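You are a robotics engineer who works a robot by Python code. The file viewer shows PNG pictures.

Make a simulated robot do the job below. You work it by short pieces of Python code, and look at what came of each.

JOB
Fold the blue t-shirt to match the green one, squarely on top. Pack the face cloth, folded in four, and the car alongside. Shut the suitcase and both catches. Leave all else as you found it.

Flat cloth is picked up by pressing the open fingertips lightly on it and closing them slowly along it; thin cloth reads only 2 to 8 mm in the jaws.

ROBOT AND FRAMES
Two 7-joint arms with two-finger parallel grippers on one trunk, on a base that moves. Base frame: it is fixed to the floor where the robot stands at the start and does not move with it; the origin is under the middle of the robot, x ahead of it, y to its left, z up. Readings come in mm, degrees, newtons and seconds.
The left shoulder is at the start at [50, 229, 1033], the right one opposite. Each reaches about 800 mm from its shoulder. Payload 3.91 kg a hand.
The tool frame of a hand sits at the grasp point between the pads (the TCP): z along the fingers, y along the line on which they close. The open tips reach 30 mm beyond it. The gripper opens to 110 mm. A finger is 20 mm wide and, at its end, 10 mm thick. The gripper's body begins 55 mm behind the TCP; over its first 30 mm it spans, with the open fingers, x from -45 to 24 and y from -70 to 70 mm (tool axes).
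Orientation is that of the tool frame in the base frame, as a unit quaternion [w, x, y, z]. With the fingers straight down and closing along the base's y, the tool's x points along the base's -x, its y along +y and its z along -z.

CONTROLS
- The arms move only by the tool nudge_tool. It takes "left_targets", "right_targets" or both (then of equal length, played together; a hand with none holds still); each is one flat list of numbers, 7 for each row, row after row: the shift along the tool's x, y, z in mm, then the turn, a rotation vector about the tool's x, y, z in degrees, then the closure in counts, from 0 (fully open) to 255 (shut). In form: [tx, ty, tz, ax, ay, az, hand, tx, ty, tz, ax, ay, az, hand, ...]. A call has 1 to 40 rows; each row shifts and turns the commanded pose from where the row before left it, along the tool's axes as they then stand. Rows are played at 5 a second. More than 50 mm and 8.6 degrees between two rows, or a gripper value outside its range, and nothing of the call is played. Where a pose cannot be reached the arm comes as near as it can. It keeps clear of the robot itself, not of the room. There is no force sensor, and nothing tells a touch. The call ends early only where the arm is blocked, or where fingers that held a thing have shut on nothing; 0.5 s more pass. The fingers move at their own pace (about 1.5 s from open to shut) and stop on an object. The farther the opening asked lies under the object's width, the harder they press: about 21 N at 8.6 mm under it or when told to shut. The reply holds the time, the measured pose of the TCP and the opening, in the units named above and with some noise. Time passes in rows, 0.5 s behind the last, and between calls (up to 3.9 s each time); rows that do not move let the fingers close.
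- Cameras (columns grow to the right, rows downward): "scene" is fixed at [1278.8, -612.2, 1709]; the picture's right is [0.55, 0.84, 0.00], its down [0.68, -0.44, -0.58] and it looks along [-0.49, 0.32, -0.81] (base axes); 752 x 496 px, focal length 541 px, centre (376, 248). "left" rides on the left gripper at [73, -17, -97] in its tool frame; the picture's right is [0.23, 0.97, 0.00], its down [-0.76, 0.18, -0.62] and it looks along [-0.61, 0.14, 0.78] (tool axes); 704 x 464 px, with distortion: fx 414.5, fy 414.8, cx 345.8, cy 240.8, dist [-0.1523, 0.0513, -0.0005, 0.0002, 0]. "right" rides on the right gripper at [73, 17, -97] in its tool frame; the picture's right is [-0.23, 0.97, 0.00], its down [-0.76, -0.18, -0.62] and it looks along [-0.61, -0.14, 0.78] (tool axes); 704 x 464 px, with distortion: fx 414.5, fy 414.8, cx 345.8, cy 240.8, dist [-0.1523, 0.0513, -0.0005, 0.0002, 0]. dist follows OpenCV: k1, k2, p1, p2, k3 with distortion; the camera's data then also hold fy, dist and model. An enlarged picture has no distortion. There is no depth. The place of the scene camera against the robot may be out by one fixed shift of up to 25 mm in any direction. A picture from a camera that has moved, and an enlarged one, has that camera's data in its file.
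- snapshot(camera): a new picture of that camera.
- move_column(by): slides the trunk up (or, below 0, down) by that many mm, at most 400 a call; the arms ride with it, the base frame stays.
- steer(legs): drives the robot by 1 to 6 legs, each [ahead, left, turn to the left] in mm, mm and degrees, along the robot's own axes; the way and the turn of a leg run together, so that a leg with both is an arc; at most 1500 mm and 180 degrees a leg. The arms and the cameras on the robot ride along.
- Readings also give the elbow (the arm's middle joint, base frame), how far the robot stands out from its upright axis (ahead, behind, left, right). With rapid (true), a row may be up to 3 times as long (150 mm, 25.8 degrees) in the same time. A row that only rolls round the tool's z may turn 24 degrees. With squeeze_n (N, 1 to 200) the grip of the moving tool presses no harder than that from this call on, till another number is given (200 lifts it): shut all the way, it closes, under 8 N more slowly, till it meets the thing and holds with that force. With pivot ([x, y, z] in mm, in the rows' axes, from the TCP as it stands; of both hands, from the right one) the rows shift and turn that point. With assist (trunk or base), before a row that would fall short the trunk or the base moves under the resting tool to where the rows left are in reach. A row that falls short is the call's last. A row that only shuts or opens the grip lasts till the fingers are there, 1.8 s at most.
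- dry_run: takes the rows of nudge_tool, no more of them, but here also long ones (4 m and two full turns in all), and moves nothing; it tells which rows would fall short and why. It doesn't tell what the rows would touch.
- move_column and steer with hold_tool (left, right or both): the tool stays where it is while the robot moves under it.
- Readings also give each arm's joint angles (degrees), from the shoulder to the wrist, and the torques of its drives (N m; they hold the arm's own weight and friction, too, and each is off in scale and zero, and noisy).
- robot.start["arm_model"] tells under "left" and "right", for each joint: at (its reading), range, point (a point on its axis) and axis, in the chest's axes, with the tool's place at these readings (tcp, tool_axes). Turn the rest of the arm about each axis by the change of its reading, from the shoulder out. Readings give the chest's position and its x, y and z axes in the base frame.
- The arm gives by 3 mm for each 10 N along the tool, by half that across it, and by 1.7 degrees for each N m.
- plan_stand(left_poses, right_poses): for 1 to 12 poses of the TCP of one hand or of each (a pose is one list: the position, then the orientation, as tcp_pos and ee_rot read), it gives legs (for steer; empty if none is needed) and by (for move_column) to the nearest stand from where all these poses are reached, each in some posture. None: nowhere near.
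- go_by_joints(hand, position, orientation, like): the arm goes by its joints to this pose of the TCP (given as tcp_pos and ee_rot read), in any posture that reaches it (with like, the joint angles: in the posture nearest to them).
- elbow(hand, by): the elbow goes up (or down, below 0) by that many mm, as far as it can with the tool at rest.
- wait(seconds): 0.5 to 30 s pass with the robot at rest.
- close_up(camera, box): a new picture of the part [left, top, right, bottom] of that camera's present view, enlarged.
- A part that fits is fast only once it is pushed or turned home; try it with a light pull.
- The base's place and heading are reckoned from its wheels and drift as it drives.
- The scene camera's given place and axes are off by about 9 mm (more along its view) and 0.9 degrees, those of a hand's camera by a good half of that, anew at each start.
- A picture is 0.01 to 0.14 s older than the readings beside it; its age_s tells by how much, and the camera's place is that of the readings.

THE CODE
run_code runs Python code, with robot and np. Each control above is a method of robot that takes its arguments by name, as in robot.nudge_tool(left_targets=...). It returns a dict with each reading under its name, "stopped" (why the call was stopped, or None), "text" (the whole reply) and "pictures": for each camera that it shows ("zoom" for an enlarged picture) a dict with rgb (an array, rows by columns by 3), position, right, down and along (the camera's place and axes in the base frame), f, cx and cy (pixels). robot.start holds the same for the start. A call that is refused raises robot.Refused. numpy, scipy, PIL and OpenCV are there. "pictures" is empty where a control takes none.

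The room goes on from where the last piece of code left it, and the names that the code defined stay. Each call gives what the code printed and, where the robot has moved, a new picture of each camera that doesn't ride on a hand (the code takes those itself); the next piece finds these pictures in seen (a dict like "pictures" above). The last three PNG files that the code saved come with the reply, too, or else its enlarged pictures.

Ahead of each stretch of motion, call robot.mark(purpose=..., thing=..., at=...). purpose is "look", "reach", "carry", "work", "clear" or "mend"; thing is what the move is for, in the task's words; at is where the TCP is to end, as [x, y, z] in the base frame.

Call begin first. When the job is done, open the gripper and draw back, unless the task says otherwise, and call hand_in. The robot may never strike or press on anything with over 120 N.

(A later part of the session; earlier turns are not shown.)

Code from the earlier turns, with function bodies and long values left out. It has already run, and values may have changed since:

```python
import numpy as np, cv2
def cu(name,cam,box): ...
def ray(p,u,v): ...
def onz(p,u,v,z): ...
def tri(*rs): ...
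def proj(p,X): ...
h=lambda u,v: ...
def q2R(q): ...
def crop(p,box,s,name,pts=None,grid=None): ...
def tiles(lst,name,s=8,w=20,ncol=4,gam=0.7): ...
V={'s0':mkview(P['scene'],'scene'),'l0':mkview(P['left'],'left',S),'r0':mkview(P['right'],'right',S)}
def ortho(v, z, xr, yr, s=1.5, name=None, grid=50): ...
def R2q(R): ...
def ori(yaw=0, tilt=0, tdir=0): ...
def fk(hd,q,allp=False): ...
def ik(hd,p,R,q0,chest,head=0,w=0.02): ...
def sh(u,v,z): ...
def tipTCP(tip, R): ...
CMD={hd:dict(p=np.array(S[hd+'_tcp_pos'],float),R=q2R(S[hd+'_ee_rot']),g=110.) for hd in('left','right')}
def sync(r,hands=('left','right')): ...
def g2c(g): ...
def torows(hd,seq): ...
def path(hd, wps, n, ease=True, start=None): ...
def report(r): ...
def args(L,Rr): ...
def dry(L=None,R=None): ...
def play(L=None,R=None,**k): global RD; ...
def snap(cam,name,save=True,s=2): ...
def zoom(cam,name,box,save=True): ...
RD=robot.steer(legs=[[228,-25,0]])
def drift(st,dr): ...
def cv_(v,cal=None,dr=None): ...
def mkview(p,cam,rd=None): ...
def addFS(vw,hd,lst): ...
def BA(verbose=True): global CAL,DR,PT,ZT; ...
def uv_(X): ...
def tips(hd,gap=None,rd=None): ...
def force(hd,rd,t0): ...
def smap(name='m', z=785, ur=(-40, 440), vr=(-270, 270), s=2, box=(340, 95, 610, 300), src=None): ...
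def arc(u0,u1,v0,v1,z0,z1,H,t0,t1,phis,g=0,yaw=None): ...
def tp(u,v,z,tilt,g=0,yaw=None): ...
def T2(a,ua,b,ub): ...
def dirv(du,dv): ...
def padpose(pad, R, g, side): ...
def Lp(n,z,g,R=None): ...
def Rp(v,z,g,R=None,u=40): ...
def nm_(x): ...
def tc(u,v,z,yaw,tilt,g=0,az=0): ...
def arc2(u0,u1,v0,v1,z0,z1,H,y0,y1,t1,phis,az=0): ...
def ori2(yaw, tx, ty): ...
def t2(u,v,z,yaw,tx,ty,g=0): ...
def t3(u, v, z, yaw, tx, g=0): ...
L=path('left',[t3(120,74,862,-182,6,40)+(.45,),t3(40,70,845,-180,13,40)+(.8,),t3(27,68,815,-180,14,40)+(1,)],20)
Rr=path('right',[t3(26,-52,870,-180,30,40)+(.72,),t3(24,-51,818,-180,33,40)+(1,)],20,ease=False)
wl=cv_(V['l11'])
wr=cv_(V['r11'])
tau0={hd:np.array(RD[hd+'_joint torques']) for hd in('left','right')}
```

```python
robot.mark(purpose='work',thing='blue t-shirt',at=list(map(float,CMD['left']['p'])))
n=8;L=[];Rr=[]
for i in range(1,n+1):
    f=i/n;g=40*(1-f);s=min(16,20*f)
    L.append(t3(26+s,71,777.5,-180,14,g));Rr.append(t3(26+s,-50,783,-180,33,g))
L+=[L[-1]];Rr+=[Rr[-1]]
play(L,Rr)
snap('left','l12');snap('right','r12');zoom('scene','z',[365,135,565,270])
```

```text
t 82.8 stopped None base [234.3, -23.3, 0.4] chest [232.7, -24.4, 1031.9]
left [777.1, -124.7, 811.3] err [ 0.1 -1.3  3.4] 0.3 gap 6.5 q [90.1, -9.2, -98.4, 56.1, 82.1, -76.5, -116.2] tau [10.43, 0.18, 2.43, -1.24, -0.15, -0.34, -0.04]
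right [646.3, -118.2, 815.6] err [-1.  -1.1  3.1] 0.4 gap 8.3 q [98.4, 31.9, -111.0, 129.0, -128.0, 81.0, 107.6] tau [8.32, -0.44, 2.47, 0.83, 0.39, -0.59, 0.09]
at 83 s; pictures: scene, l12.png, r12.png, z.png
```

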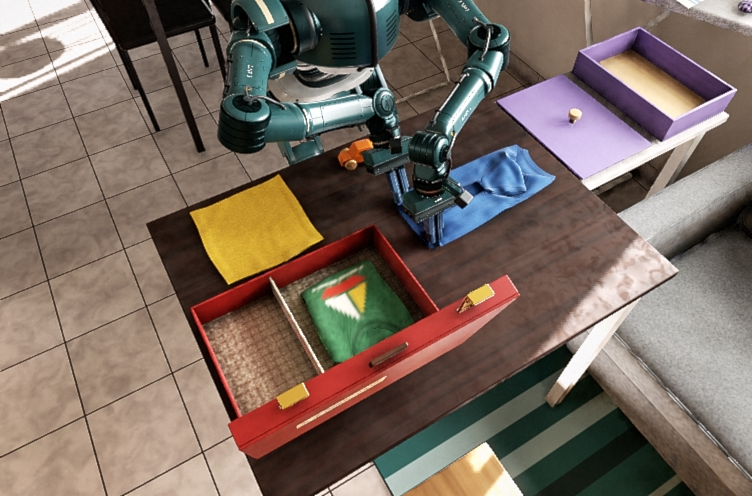

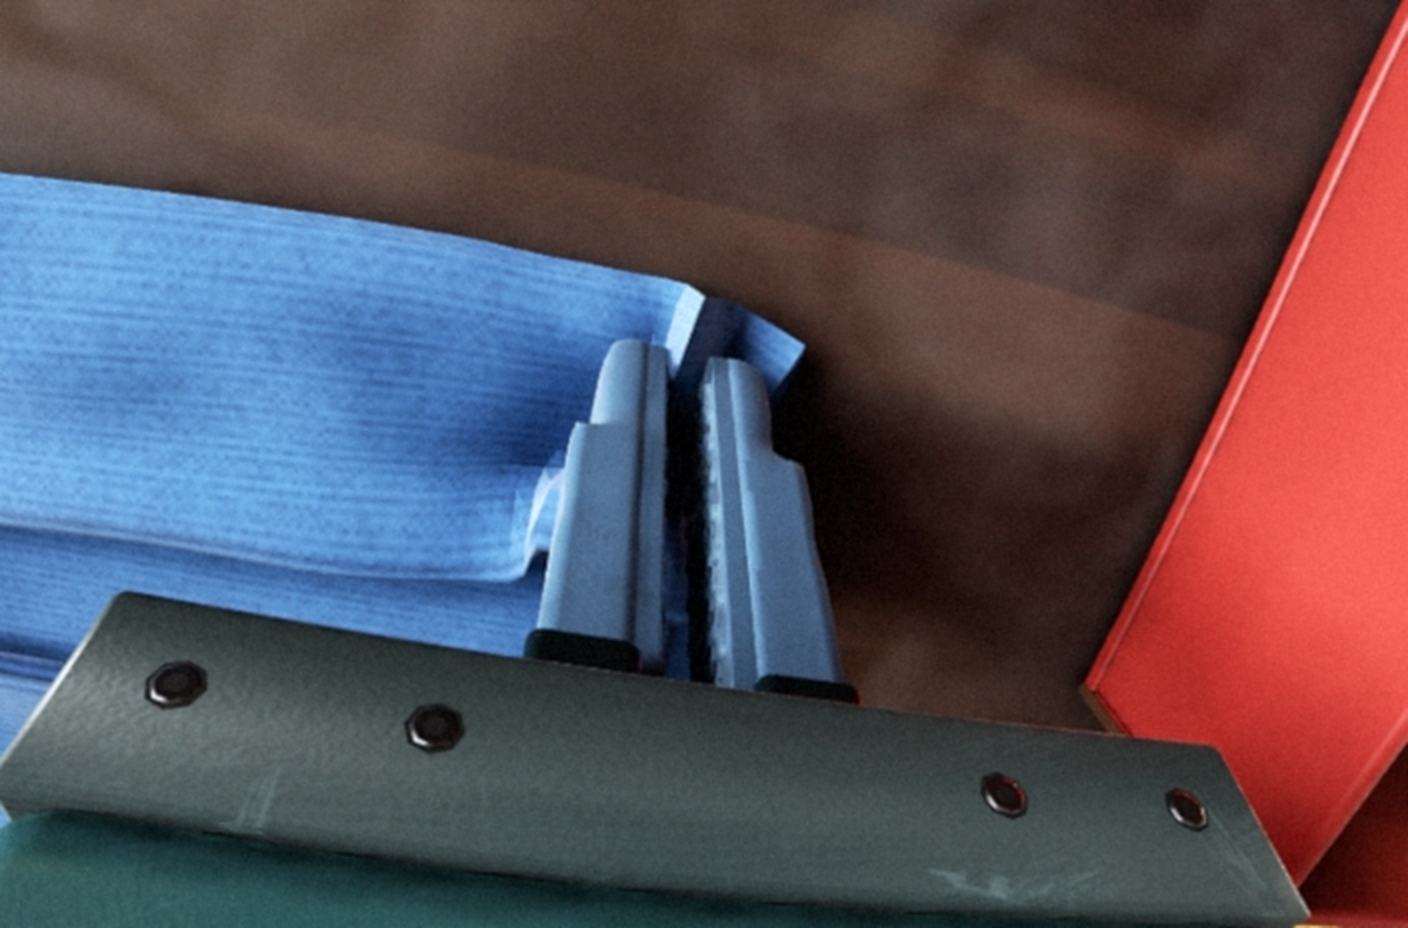

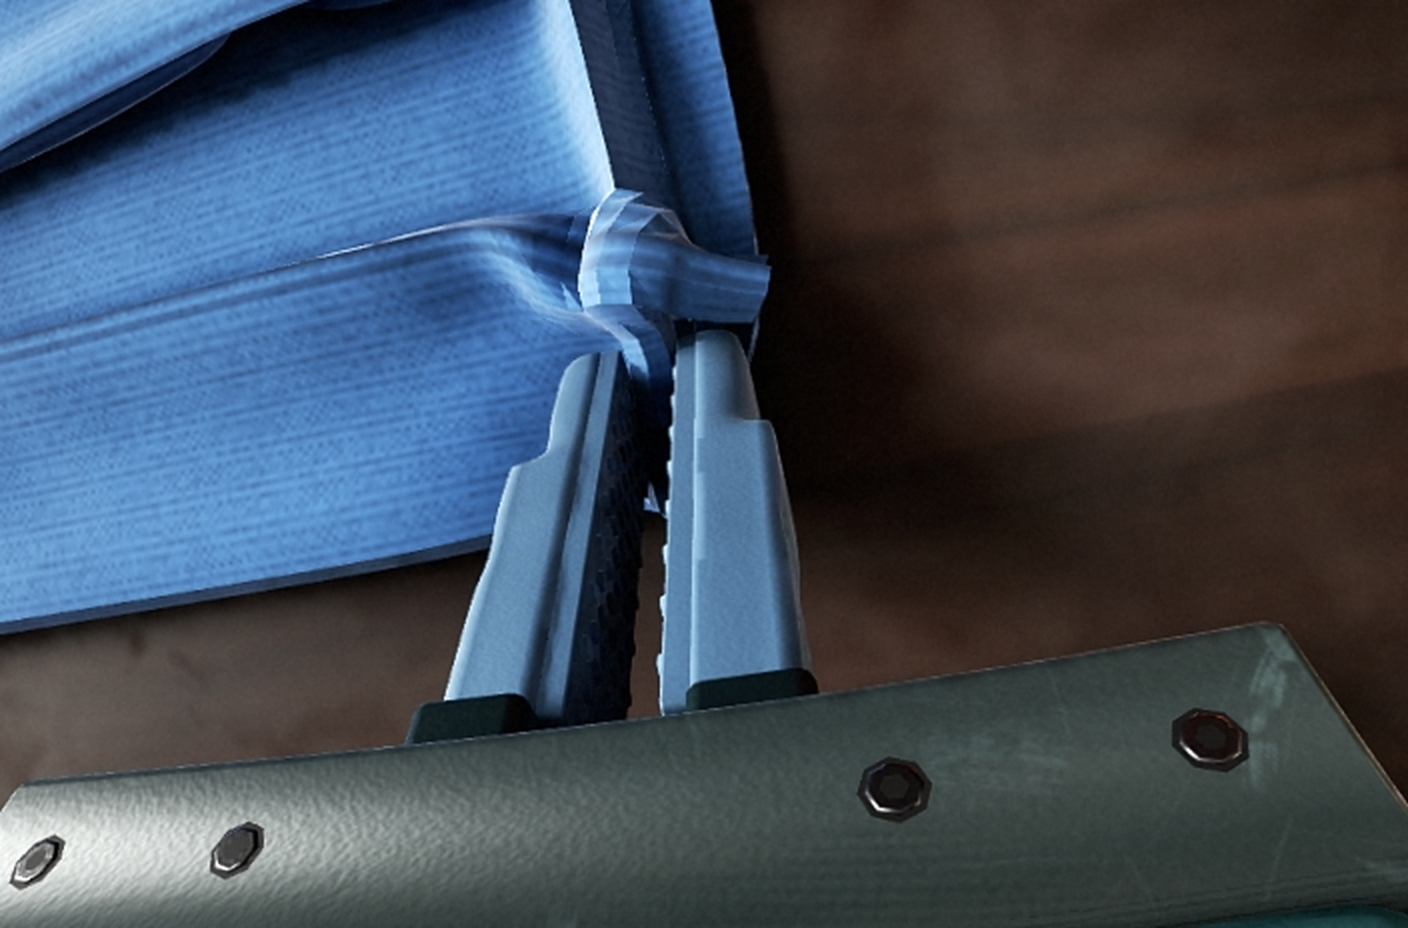

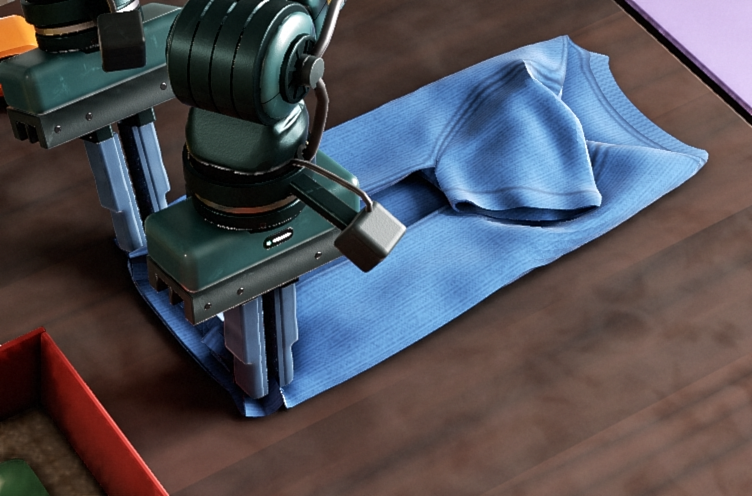

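```python
def arc3(u0,u1,v0,v1,z0,z1,H,tx0,tx1,ty1,phis):
    out=[]
    for f in phis:
        a=np.radians(f);s=(1-np.cos(a))/2;k=f/180
        out.append(t2(u0+(u1-u0)*s,v0+(v1-v0)*s,z0+(z1-z0)*s+H*np.sin(a),-180,tx0+(tx1-tx0)*k,ty1*k,0))
    return out
AL=(42,320,71,64,783,811,121,14,7,-16);AR=(42,320,-50,-56,791,819,121,33,26,0)
ph=[3,9,17,26,35,44,53,62,71,80,89,98,107,115,122]
dry(arc3(*AL,ph+[135,148,160,170,180]),arc3(*AR,ph+[135,148,160,170,180]))
robot.mark(purpose='work',thing='blue t-shirt',at=list(map(float,arc3(*AL,[180])[0][0])))
play(arc3(*AL,ph),arc3(*AR,ph))
zoom('scene','z',[400,90,620,260]);smap(z=790)
```

```text
left_targets 20 max step 29.2 1.3
right_targets 20 max step 28.6 0.5
every row is in reach
t 86.3 stopped None base [234.3, -23.3, 0.4] chest [233.7, -24.3, 1033.9]
left [785.9, 94.5, 935.2] err [ 1.4 -0.   0.1] 0.2 gap 6.1 q [97.0, 30.5, -85.0, 81.2, 95.1, -85.4, -131.1] tau [12.38, -0.81, 4.82, -1.12, -0.01, 0.19, -0.02]
right [654.0, 95.5, 939.5] err [-1.1  0.1 -1.1] 0.2 gap 7.9 q [108.7, -5.8, -93.7, 91.1, -99.4, 89.1, 100.3] tau [12.95, 2.78, 4.73, -1.95, -0.8, -0.08, 0.08]
at 86 s; pictures: scene, z.png, m.png
```

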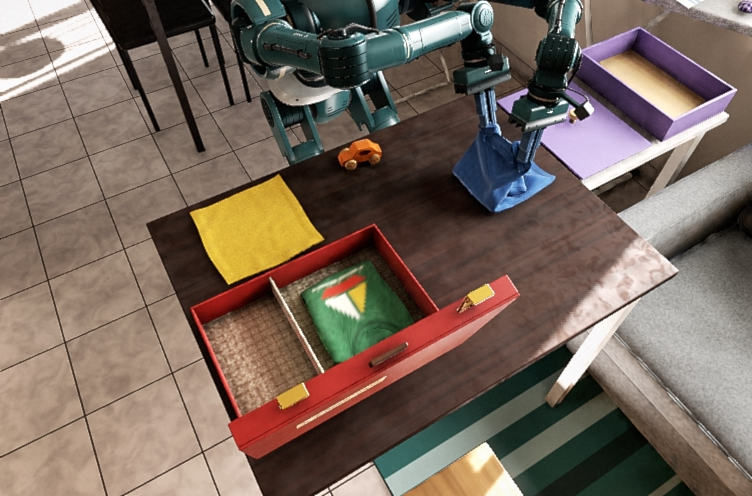

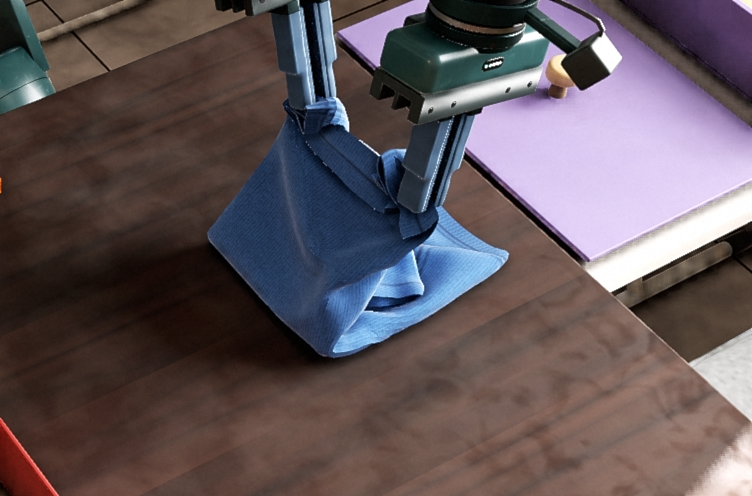

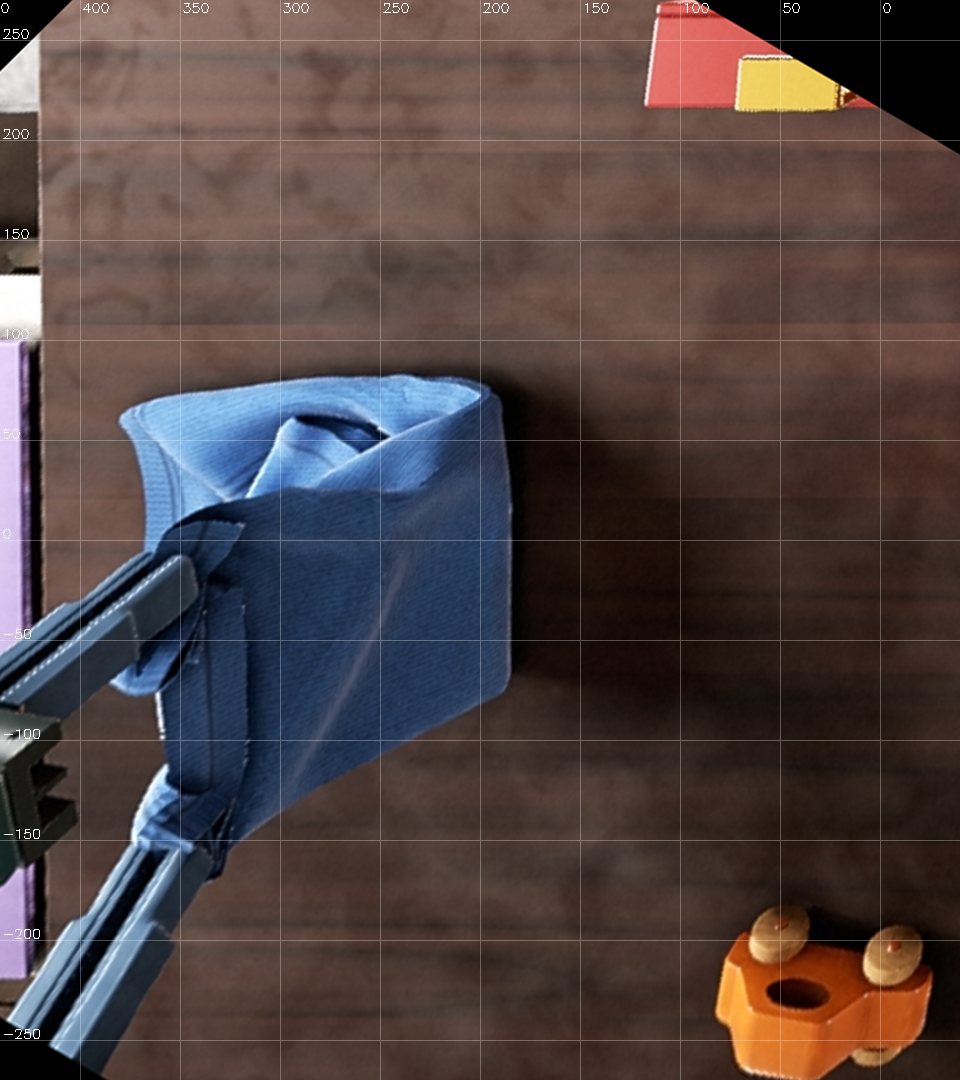

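```python
AL=(42,326,71,64,783,811,121,14,7,-16);AR=(42,326,-50,-56,791,819,121,33,26,2)
ph=[130,140,151,162,171,177]
dry(arc3(*AL,ph),arc3(*AR,ph))
play(arc3(*AL,ph),arc3(*AR,ph))
zoom('scene','z',[430,110,600,240]);smap(z=795);snap('left','l13',s=1.5)
```

```text
left_targets 6 max step 23.8 1.1
right_targets 6 max step 23.3 1.5
every row is in reach
t 88.0 stopped None base [234.3, -23.3, 0.4] chest [233.5, -24.1, 1032.9]
left [788.9, 168.3, 845.3] err [1.3 0.3 0.3] 0.2 gap 6.1 q [86.6, 41.6, -85.8, 82.1, 95.5, -76.3, -142.6] tau [12.18, 0.1, 4.98, 0.23, 0.12, 0.27, 0.01]
right [656.0, 165.6, 850.7] err [-2.1 -0.  -0.6] 0.2 gap 7.9 q [98.8, -18.7, -100.6, 75.8, -105.0, 81.2, 100.9] tau [12.93, 2.28, 4.36, -1.37, -0.74, -0.11, 0.07]
at 88 s; pictures: scene, z.png, m.png, l13.png
```

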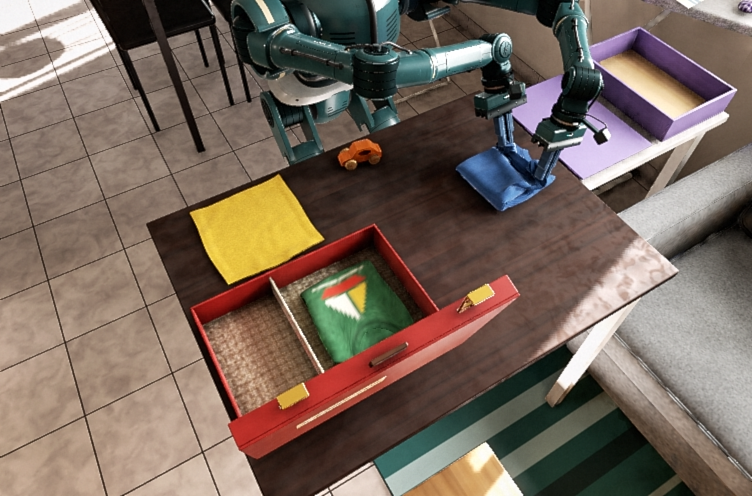

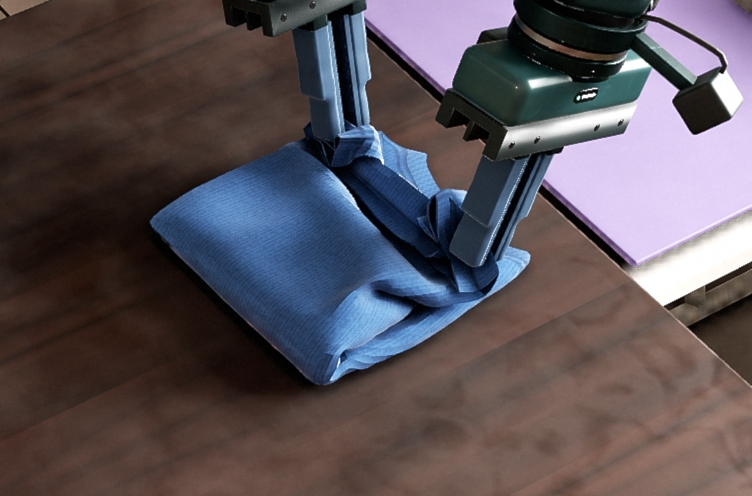

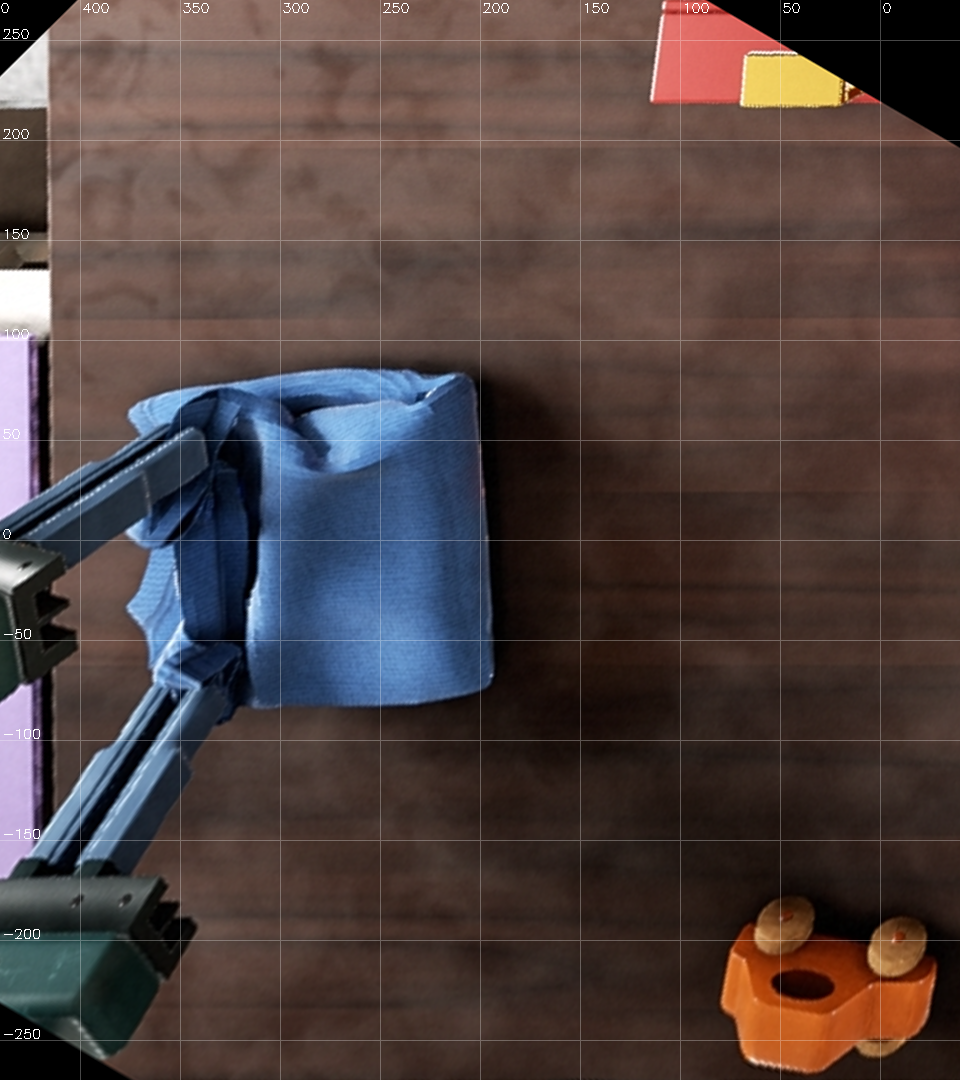

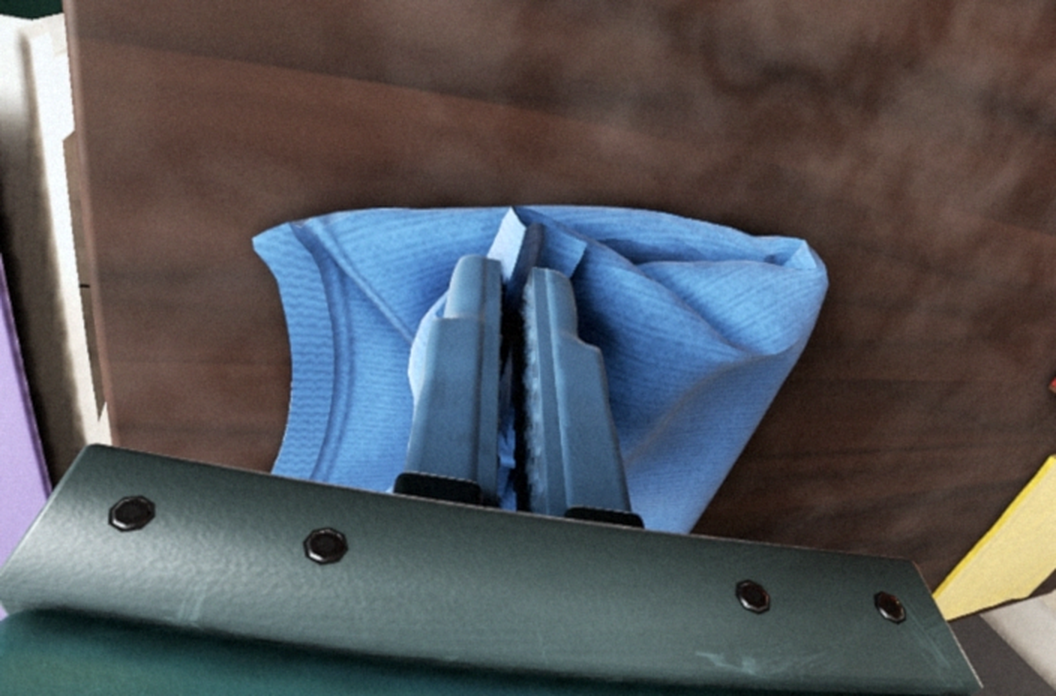

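```python
l0=t2(328,65,814,-180,7,-14,22);r0=t2(328,-56,820,-180,26,4,22)
L=[l0]+path('left',[t2(350,64,809,-180,7,-8,22)+(.25,),t2(374,63,803,-180,7,-2,22)+(.47,),t2(392,62,802,-180,7,0,22)+(.62,),t2(372,62,870,-180,7,0,30)+(1,)],11,start=l0)
Rr=[r0]+path('right',[t2(350,-54,815,-180,26,10,22)+(.25,),t2(374,-53,809,-180,26,18,22)+(.47,),t2(392,-52,808,-180,26,23,22)+(.62,),t2(368,-54,872,-180,26,16,30)+(1,)],11,start=r0)
dry(L,Rr)
```

```text
left_targets 12 max step 20.9 3.0
right_targets 12 max step 20.2 4.1
every row is in reach
at 88 s; pictures: scene
```

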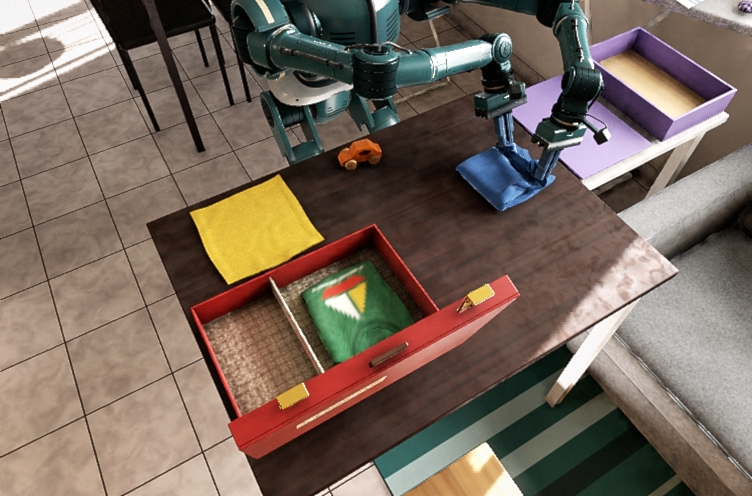

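```python
robot.mark(purpose='clear',thing='blue t-shirt',at=list(map(float,L[-1][0])))
play(L,Rr)
zoom('scene','zp',[440,125,580,220]);snap('left','l14');snap('right','r14')
```

```text
t 90.9 stopped None base [234.3, -23.3, 0.4] chest [233.7, -24.2, 1033.6]
left [787.7, 206.8, 899.3] err [0.2 0.3 0.5] 0.1 gap 29.2 q [96.1, 40.2, -89.4, 82.3, 89.6, -89.6, -141.1] tau [12.33, -0.69, 4.92, -1.26, -0.02, 0.02, -0.08]
right [661.0, 201.1, 896.7] err [-0.9 -0.3 -0.4] 0.2 gap 28.8 q [99.7, -16.8, -94.2, 76.5, -107.8, 74.2, 104.4] tau [13.1, 1.33, 4.65, -1.58, -0.64, -0.22, 0.0]
at 91 s; pictures: scene, zp.png, l14.png, r14.png
```

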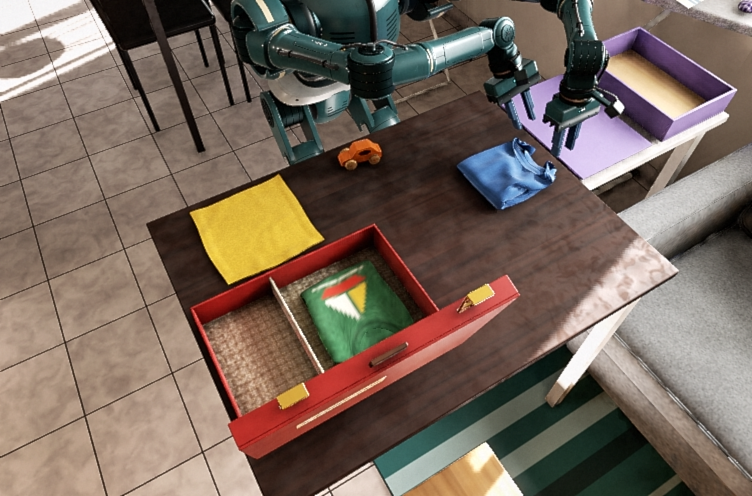

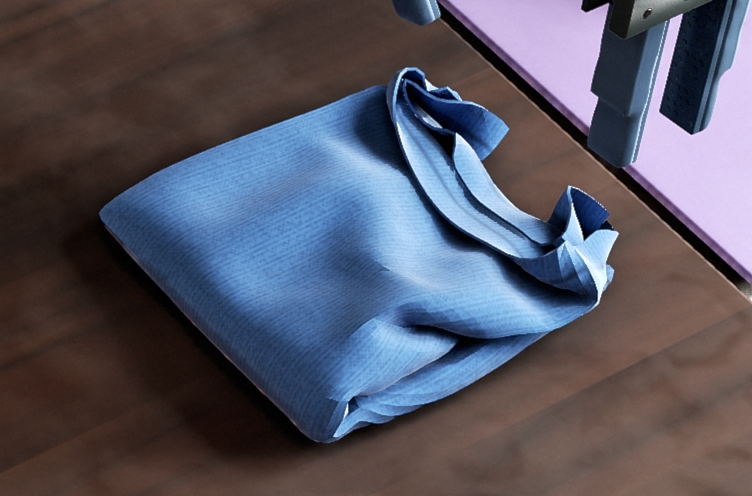

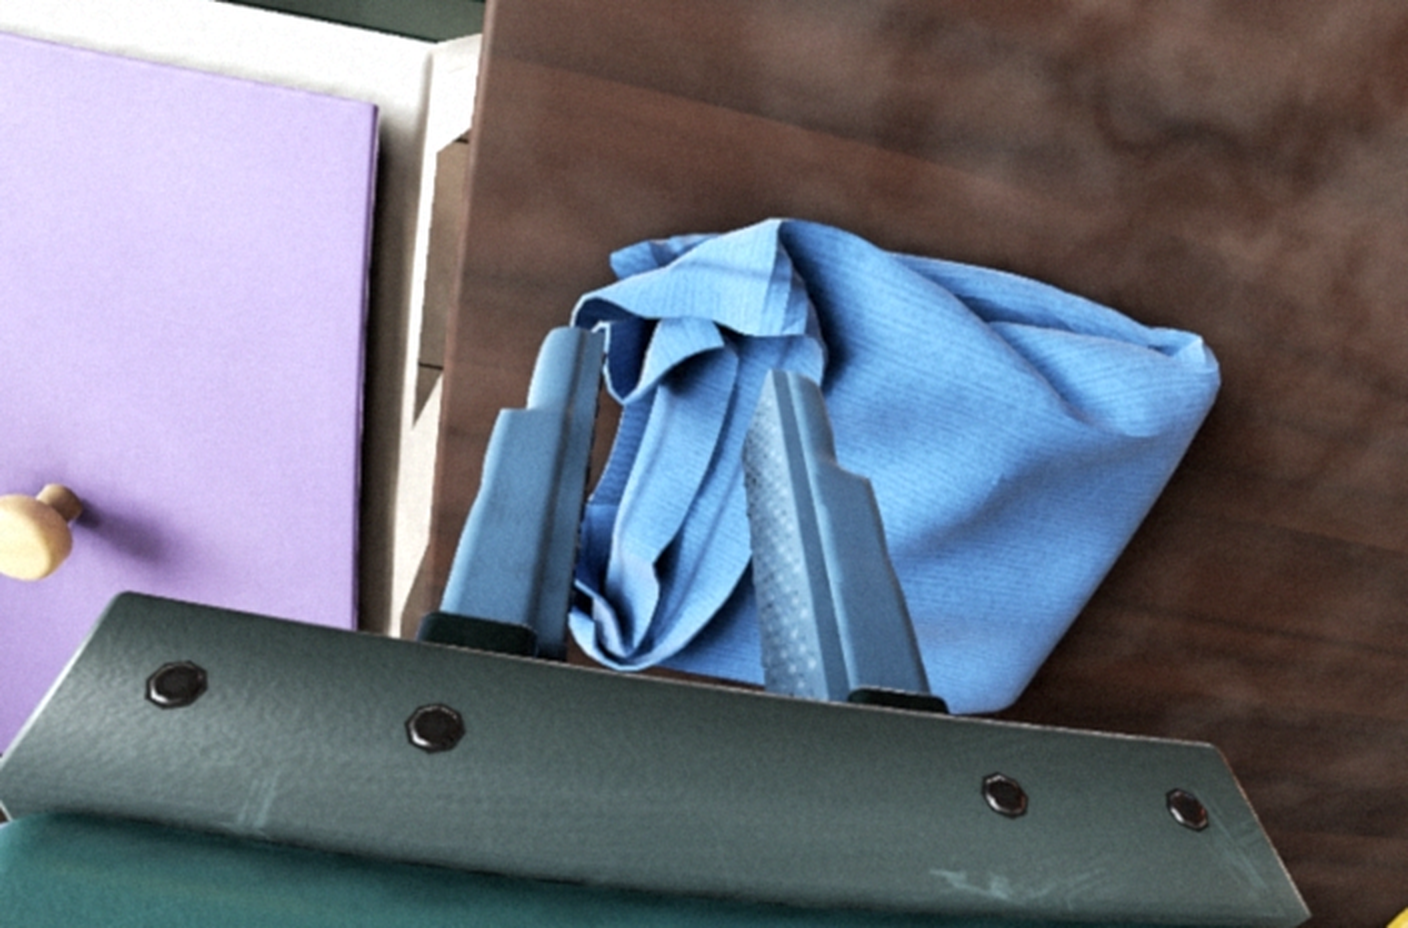

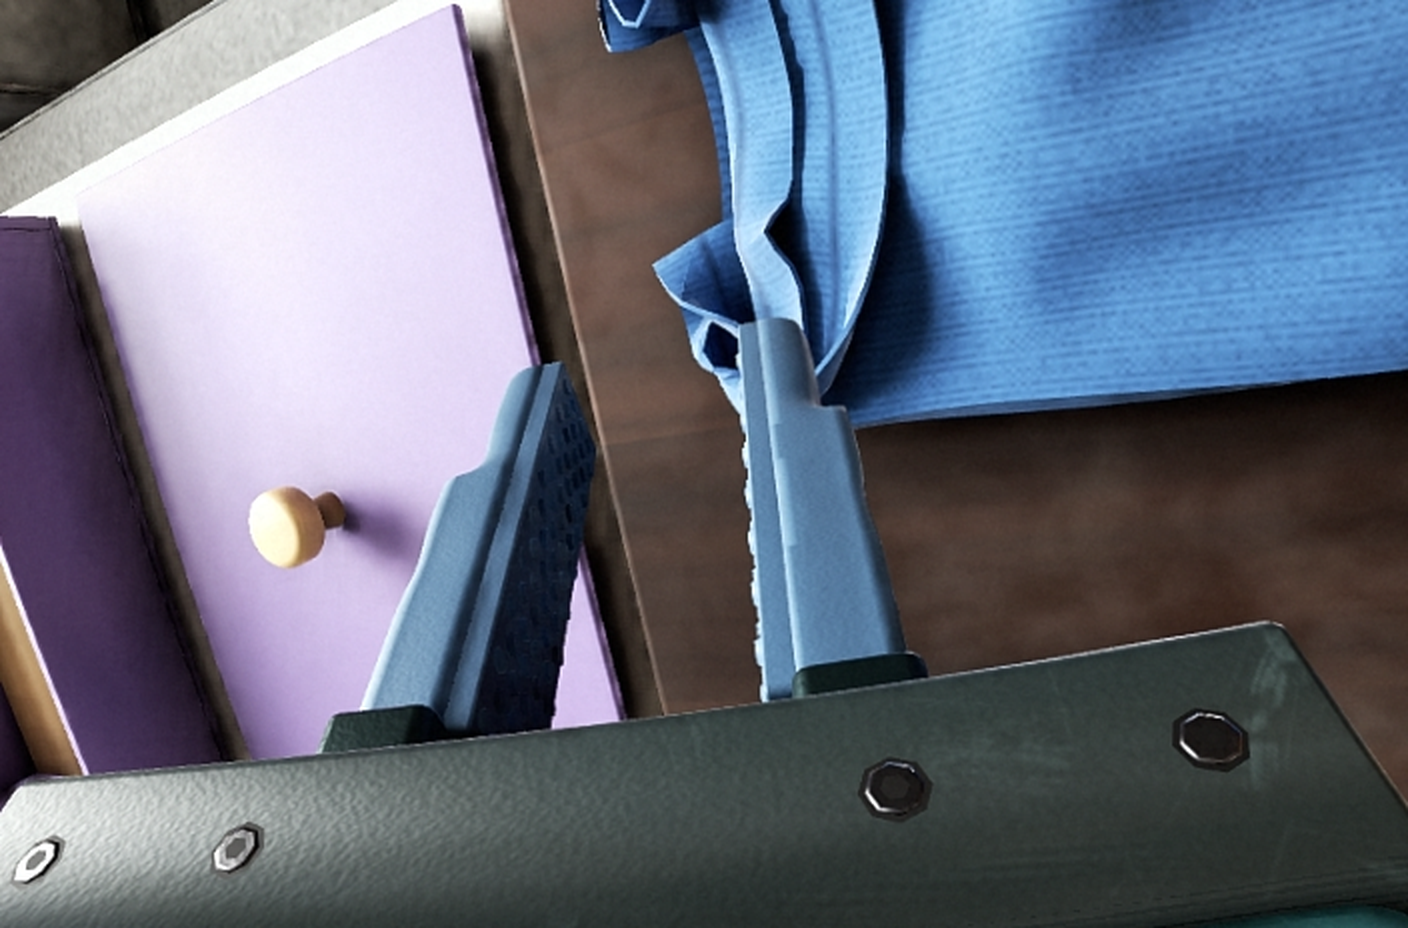

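```python
for n,a,b in [('far nose',(340,404),(1200,337)),('near nose',(100,213),(1012,707)),('neck far',(613,268),(611,260)),('far flap tip',(569,186),(625,401)),('hem far',(597,300),(779,222)),('dent',(462,340),(985,322)),('near top',(411,68),(628,668))]:
    print(n,T2('zp',a,'l14',h(*b)))
for n,a,b in [('near flap tip',(508,128),(653,265)),('kink',(456,137),(766,232)),('far flap tip',(569,186),(632,28))]:
    print(n,T2('zp',a,'r14',h(*b)))
smap(z=795,src='zp',ur=(150,430),vr=(-130,130),s=3)
```

```text
far nose (array([220.2,  76.5, 802.9]), [5.2, 5.2])
near nose (array([204.3, -77.7, 792.5]), [0.2, 0.2])
neck far (array([388.4,  56.5, 781.3]), [0.4, 0.4])
far flap tip (array([377.8,  28.4, 812.1]), [1.3, 1.3])
hem far (array([349.8,  82. , 805.2]), [1.0, 1.0])
dent (array([287.2,  69.1, 802.7]), [0.8, 0.8])
near top (array([359.8, -61.3, 817.8]), [1.1, 1.1])
near flap tip (array([401.2, -30.2, 788.9]), [2.1, 2.1])
kink (array([365.6, -29.2, 800.9]), [1.3, 1.3])
far flap tip (array([385.1,  24.3, 807.9]), [2.7, 2.7])
at 91 s; pictures: m.png
```

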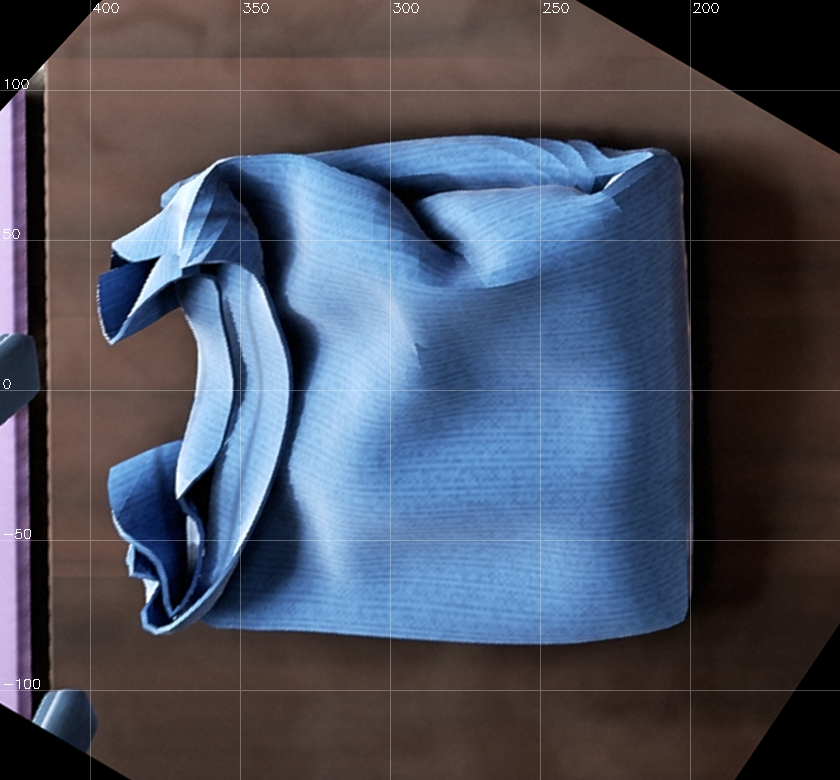

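```python
def curve(view,pts,z): 
    w=cv_(V[view]);return np.array([uv_(onz(w,*p,z)) for p in pts])
A=[(392,110),(405,155),(425,190),(450,222),(490,247),(520,261)]
Bq=[h(*p) for p in [(878,20),(886,100),(886,190),(876,270),(850,345)]]
for z in (800,805,810,815,820):
    a=curve('zp',A,z);b=curve('r14',Bq,z);print(z,[round(float(np.interp(v,a[:,1],a[:,0])),1) for v in(-30,-10,10)],[round(float(np.interp(v,b[::-1,1],b[::-1,0])),1) for v in(-30,-10,10)])
```

```text
800 [337.3, 331.8, 329.1] [338.3, 334.1, 332.0]
805 [334.3, 328.5, 325.4] [337.4, 333.3, 331.3]
810 [332.0, 325.4, 321.8] [336.6, 332.5, 330.7]
815 [329.7, 322.3, 318.3] [335.7, 331.7, 330.1]
820 [327.3, 319.2, 314.7] [334.9, 330.9, 329.5]
at 91 s; pictures: none, as the robot has not moved
```

```python
L=path('left',[t2(345,40,862,-180,5,2,8)+(.2,),t2(318,-2,835,-180,3,8,0)+(.42,),t2(318,-5,803,-180,3,10,0)+(.53,),t2(345,-5,796,-180,3,10,0)+(.65,),t2(378,-5,792,-180,3,6,0)+(.78,),t2(398,-5,791,-180,3,3,0)+(.87,),t2(385,5,850,-180,5,3,0)+(1,)],24,ease=False)
Rr=path('right',[t2(215,-56,880,-180,30,25,45)+(.75,),t2(185,-54,850,-180,32,30,48)+(1,)],10);Rr+=[Rr[-1]]*14
dry(L,Rr)
```

```text
left_targets 24 max step 29.9 1.4
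right_targets 24 max step 25.6 2.2
every row is in reach
at 91 s; pictures: scene
```

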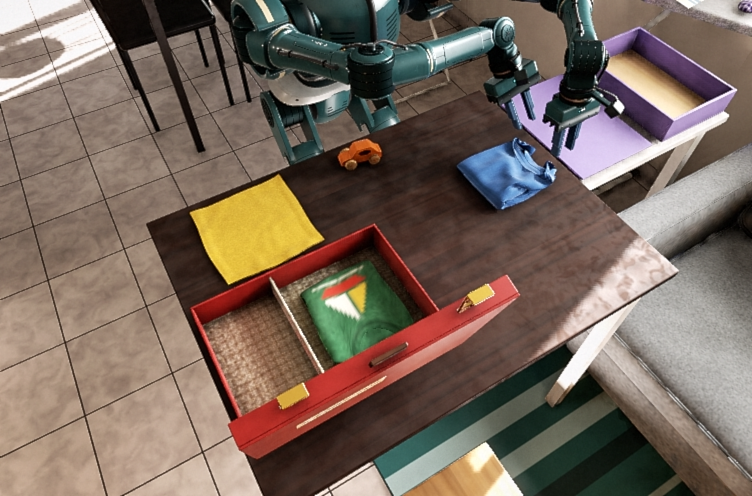

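```python
robot.mark(purpose='work',thing='blue t-shirt',at=list(map(float,L[-1][0])))
play(L,Rr)
zoom('scene','zp',[440,125,580,220]);snap('left','l15',s=1.5);snap('right','r15',s=1.5)
```

```text
t 96.3 stopped None base [234.3, -23.3, 0.4] chest [233.6, -24.3, 1033.5]
left [733.3, 220.3, 879.7] err [ 1.2 -0.4  0.8] 0.2 gap 0.0 q [95.9, 47.6, -91.7, 96.4, 88.8, -90.8, -134.6] tau [10.35, -0.55, 4.79, -0.91, -0.16, 0.08, -0.05]
right [648.9, 13.5, 870.3] err [-1.2 -0.1 -1. ] 0.3 gap 49.0 q [95.8, 23.6, -100.4, 123.9, -132.4, 65.7, 124.7] tau [12.62, 0.46, 4.78, -0.25, -0.87, -0.19, 0.03]
at 96 s; pictures: scene, zp.png, l15.png, r15.png
```

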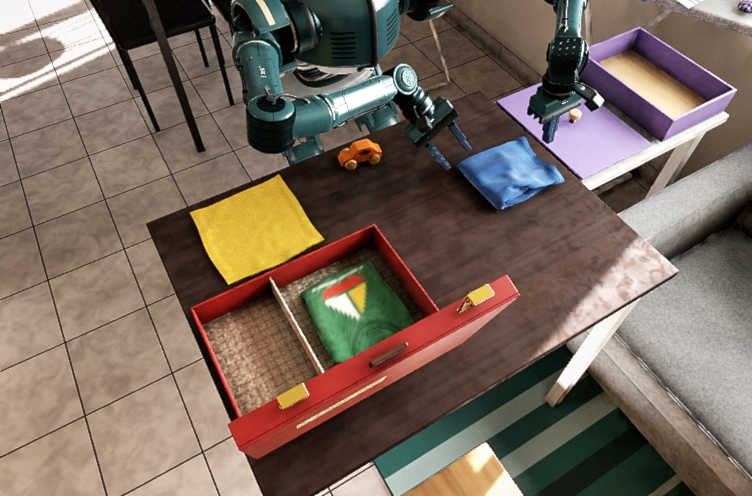

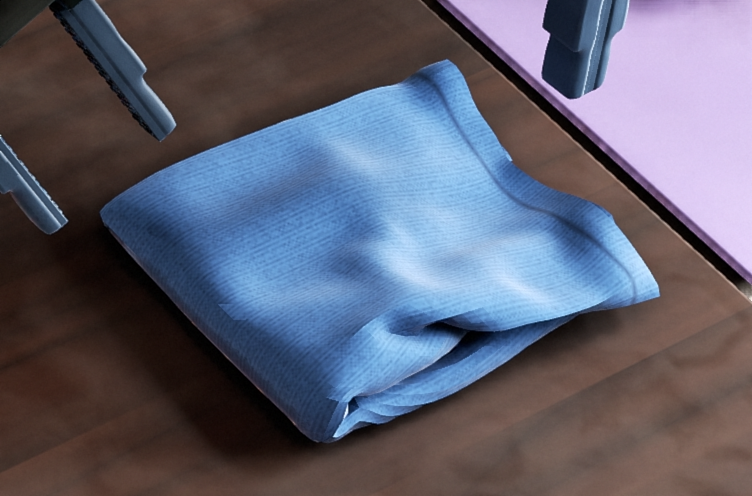

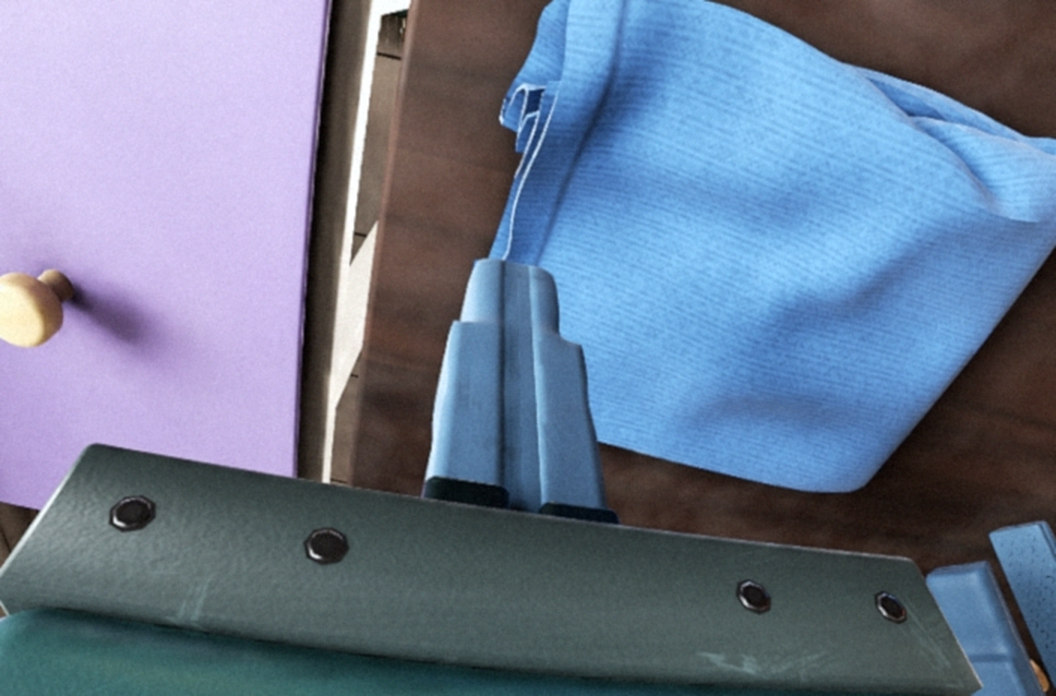

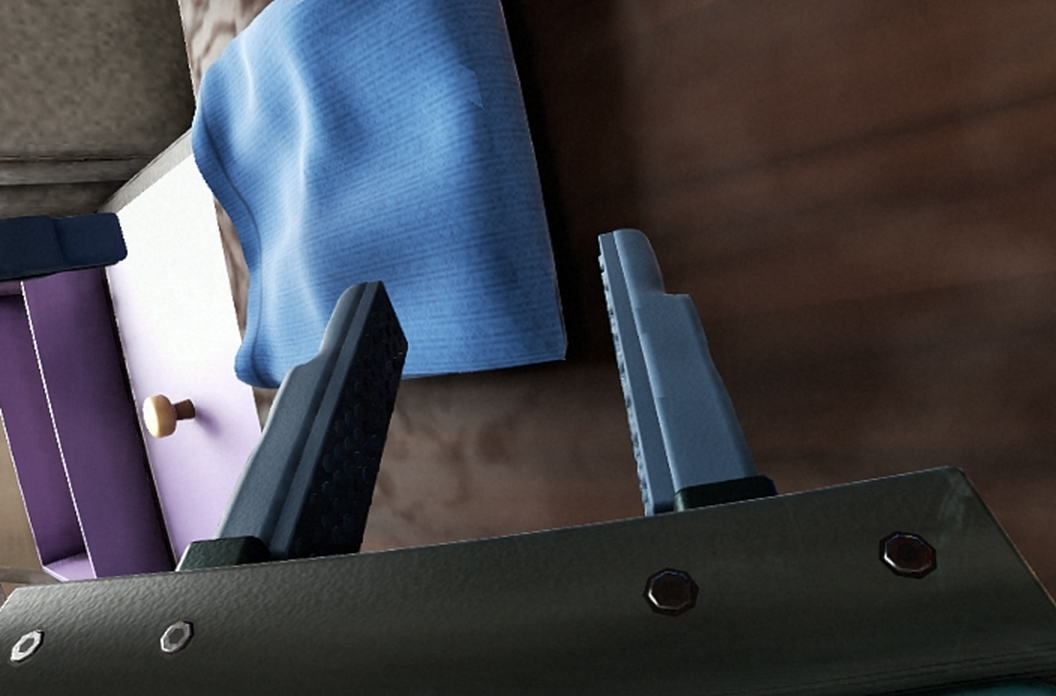

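```python
def lowest(R,side):
    # lowest point of a fingertip relative to its pad's tip-edge centre
    pts=[[sx*9.5,side*y,z] for sx in(-1,1) for y,z in((0,0),(4.5,0),(8,-1.8),(10,-5))]
    return (np.array(pts)@R.T)[:,2].min()
def Ap(u,v,ztab,tx,ty,g):
    R=ori2(-180,tx,ty);return padpose(sh(u,v,ztab-lowest(R,+1)),R,g,+1)
print(ori2(-180,7,30)[:,1],lowest(ori2(-180,7,30),1),lowest(ori2(-180,28,30),1))
L=path('left',[Ap(215,58,850,7,26,38)+(.7,),Ap(192,58,808,7,30,38)+(1,)],10)
Rr=path('right',[Ap(190,-52,811,28,30,38)],10)
dry(L,Rr)
robot.mark(purpose='reach',thing='blue t-shirt',at=list(map(float,L[-1][0])))
play(L,Rr)
snap('left','l16');snap('right','r16');zoom('scene','zp',[440,125,580,220])
for hd in('left','right'): print([np.r_[uv_(x),x[2]] for x in tips(hd)])
```

```text
[-0.  -0.9 -0.5] -3.4554221724984178 -6.486076765279074
left_targets 10 max step 31.4 4.1
right_targets 10 max step 3.8 0.5
every row is in reach
t 98.9 stopped None base [234.3, -23.3, 0.4] chest [233.6, -24.3, 1033.1]
left [776.5, 29.0, 846.2] err [1.7 0.1 0.3] 0.2 gap 38.2 q [95.2, -0.1, -103.6, 63.5, 79.2, -102.3, -123.5] tau [13.16, 0.48, 3.84, -1.58, -0.3, -0.33, -0.02]
right [653.6, 33.9, 848.0] err [-1.3 -0.5 -1.2] 0.4 gap 37.1 q [92.9, 20.5, -100.7, 118.6, -130.7, 62.3, 121.9] tau [13.15, 0.96, 4.93, 0.09, -0.75, -0.25, 0.05]
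[array([224.7,  69.1, 831.7]), array([225.9,  50.2, 829.7]), array([191.7,  69. , 812.5]), array([192.8,  50.2, 810.6])]
[array([219.9, -44.7, 839. ]), array([224.3, -61.4, 831.2]), array([187.7, -44.6, 820.4]), array([192.2, -61.3, 812.6])]
at 99 s; pictures: scene, l16.png, r16.png, zp.png
```

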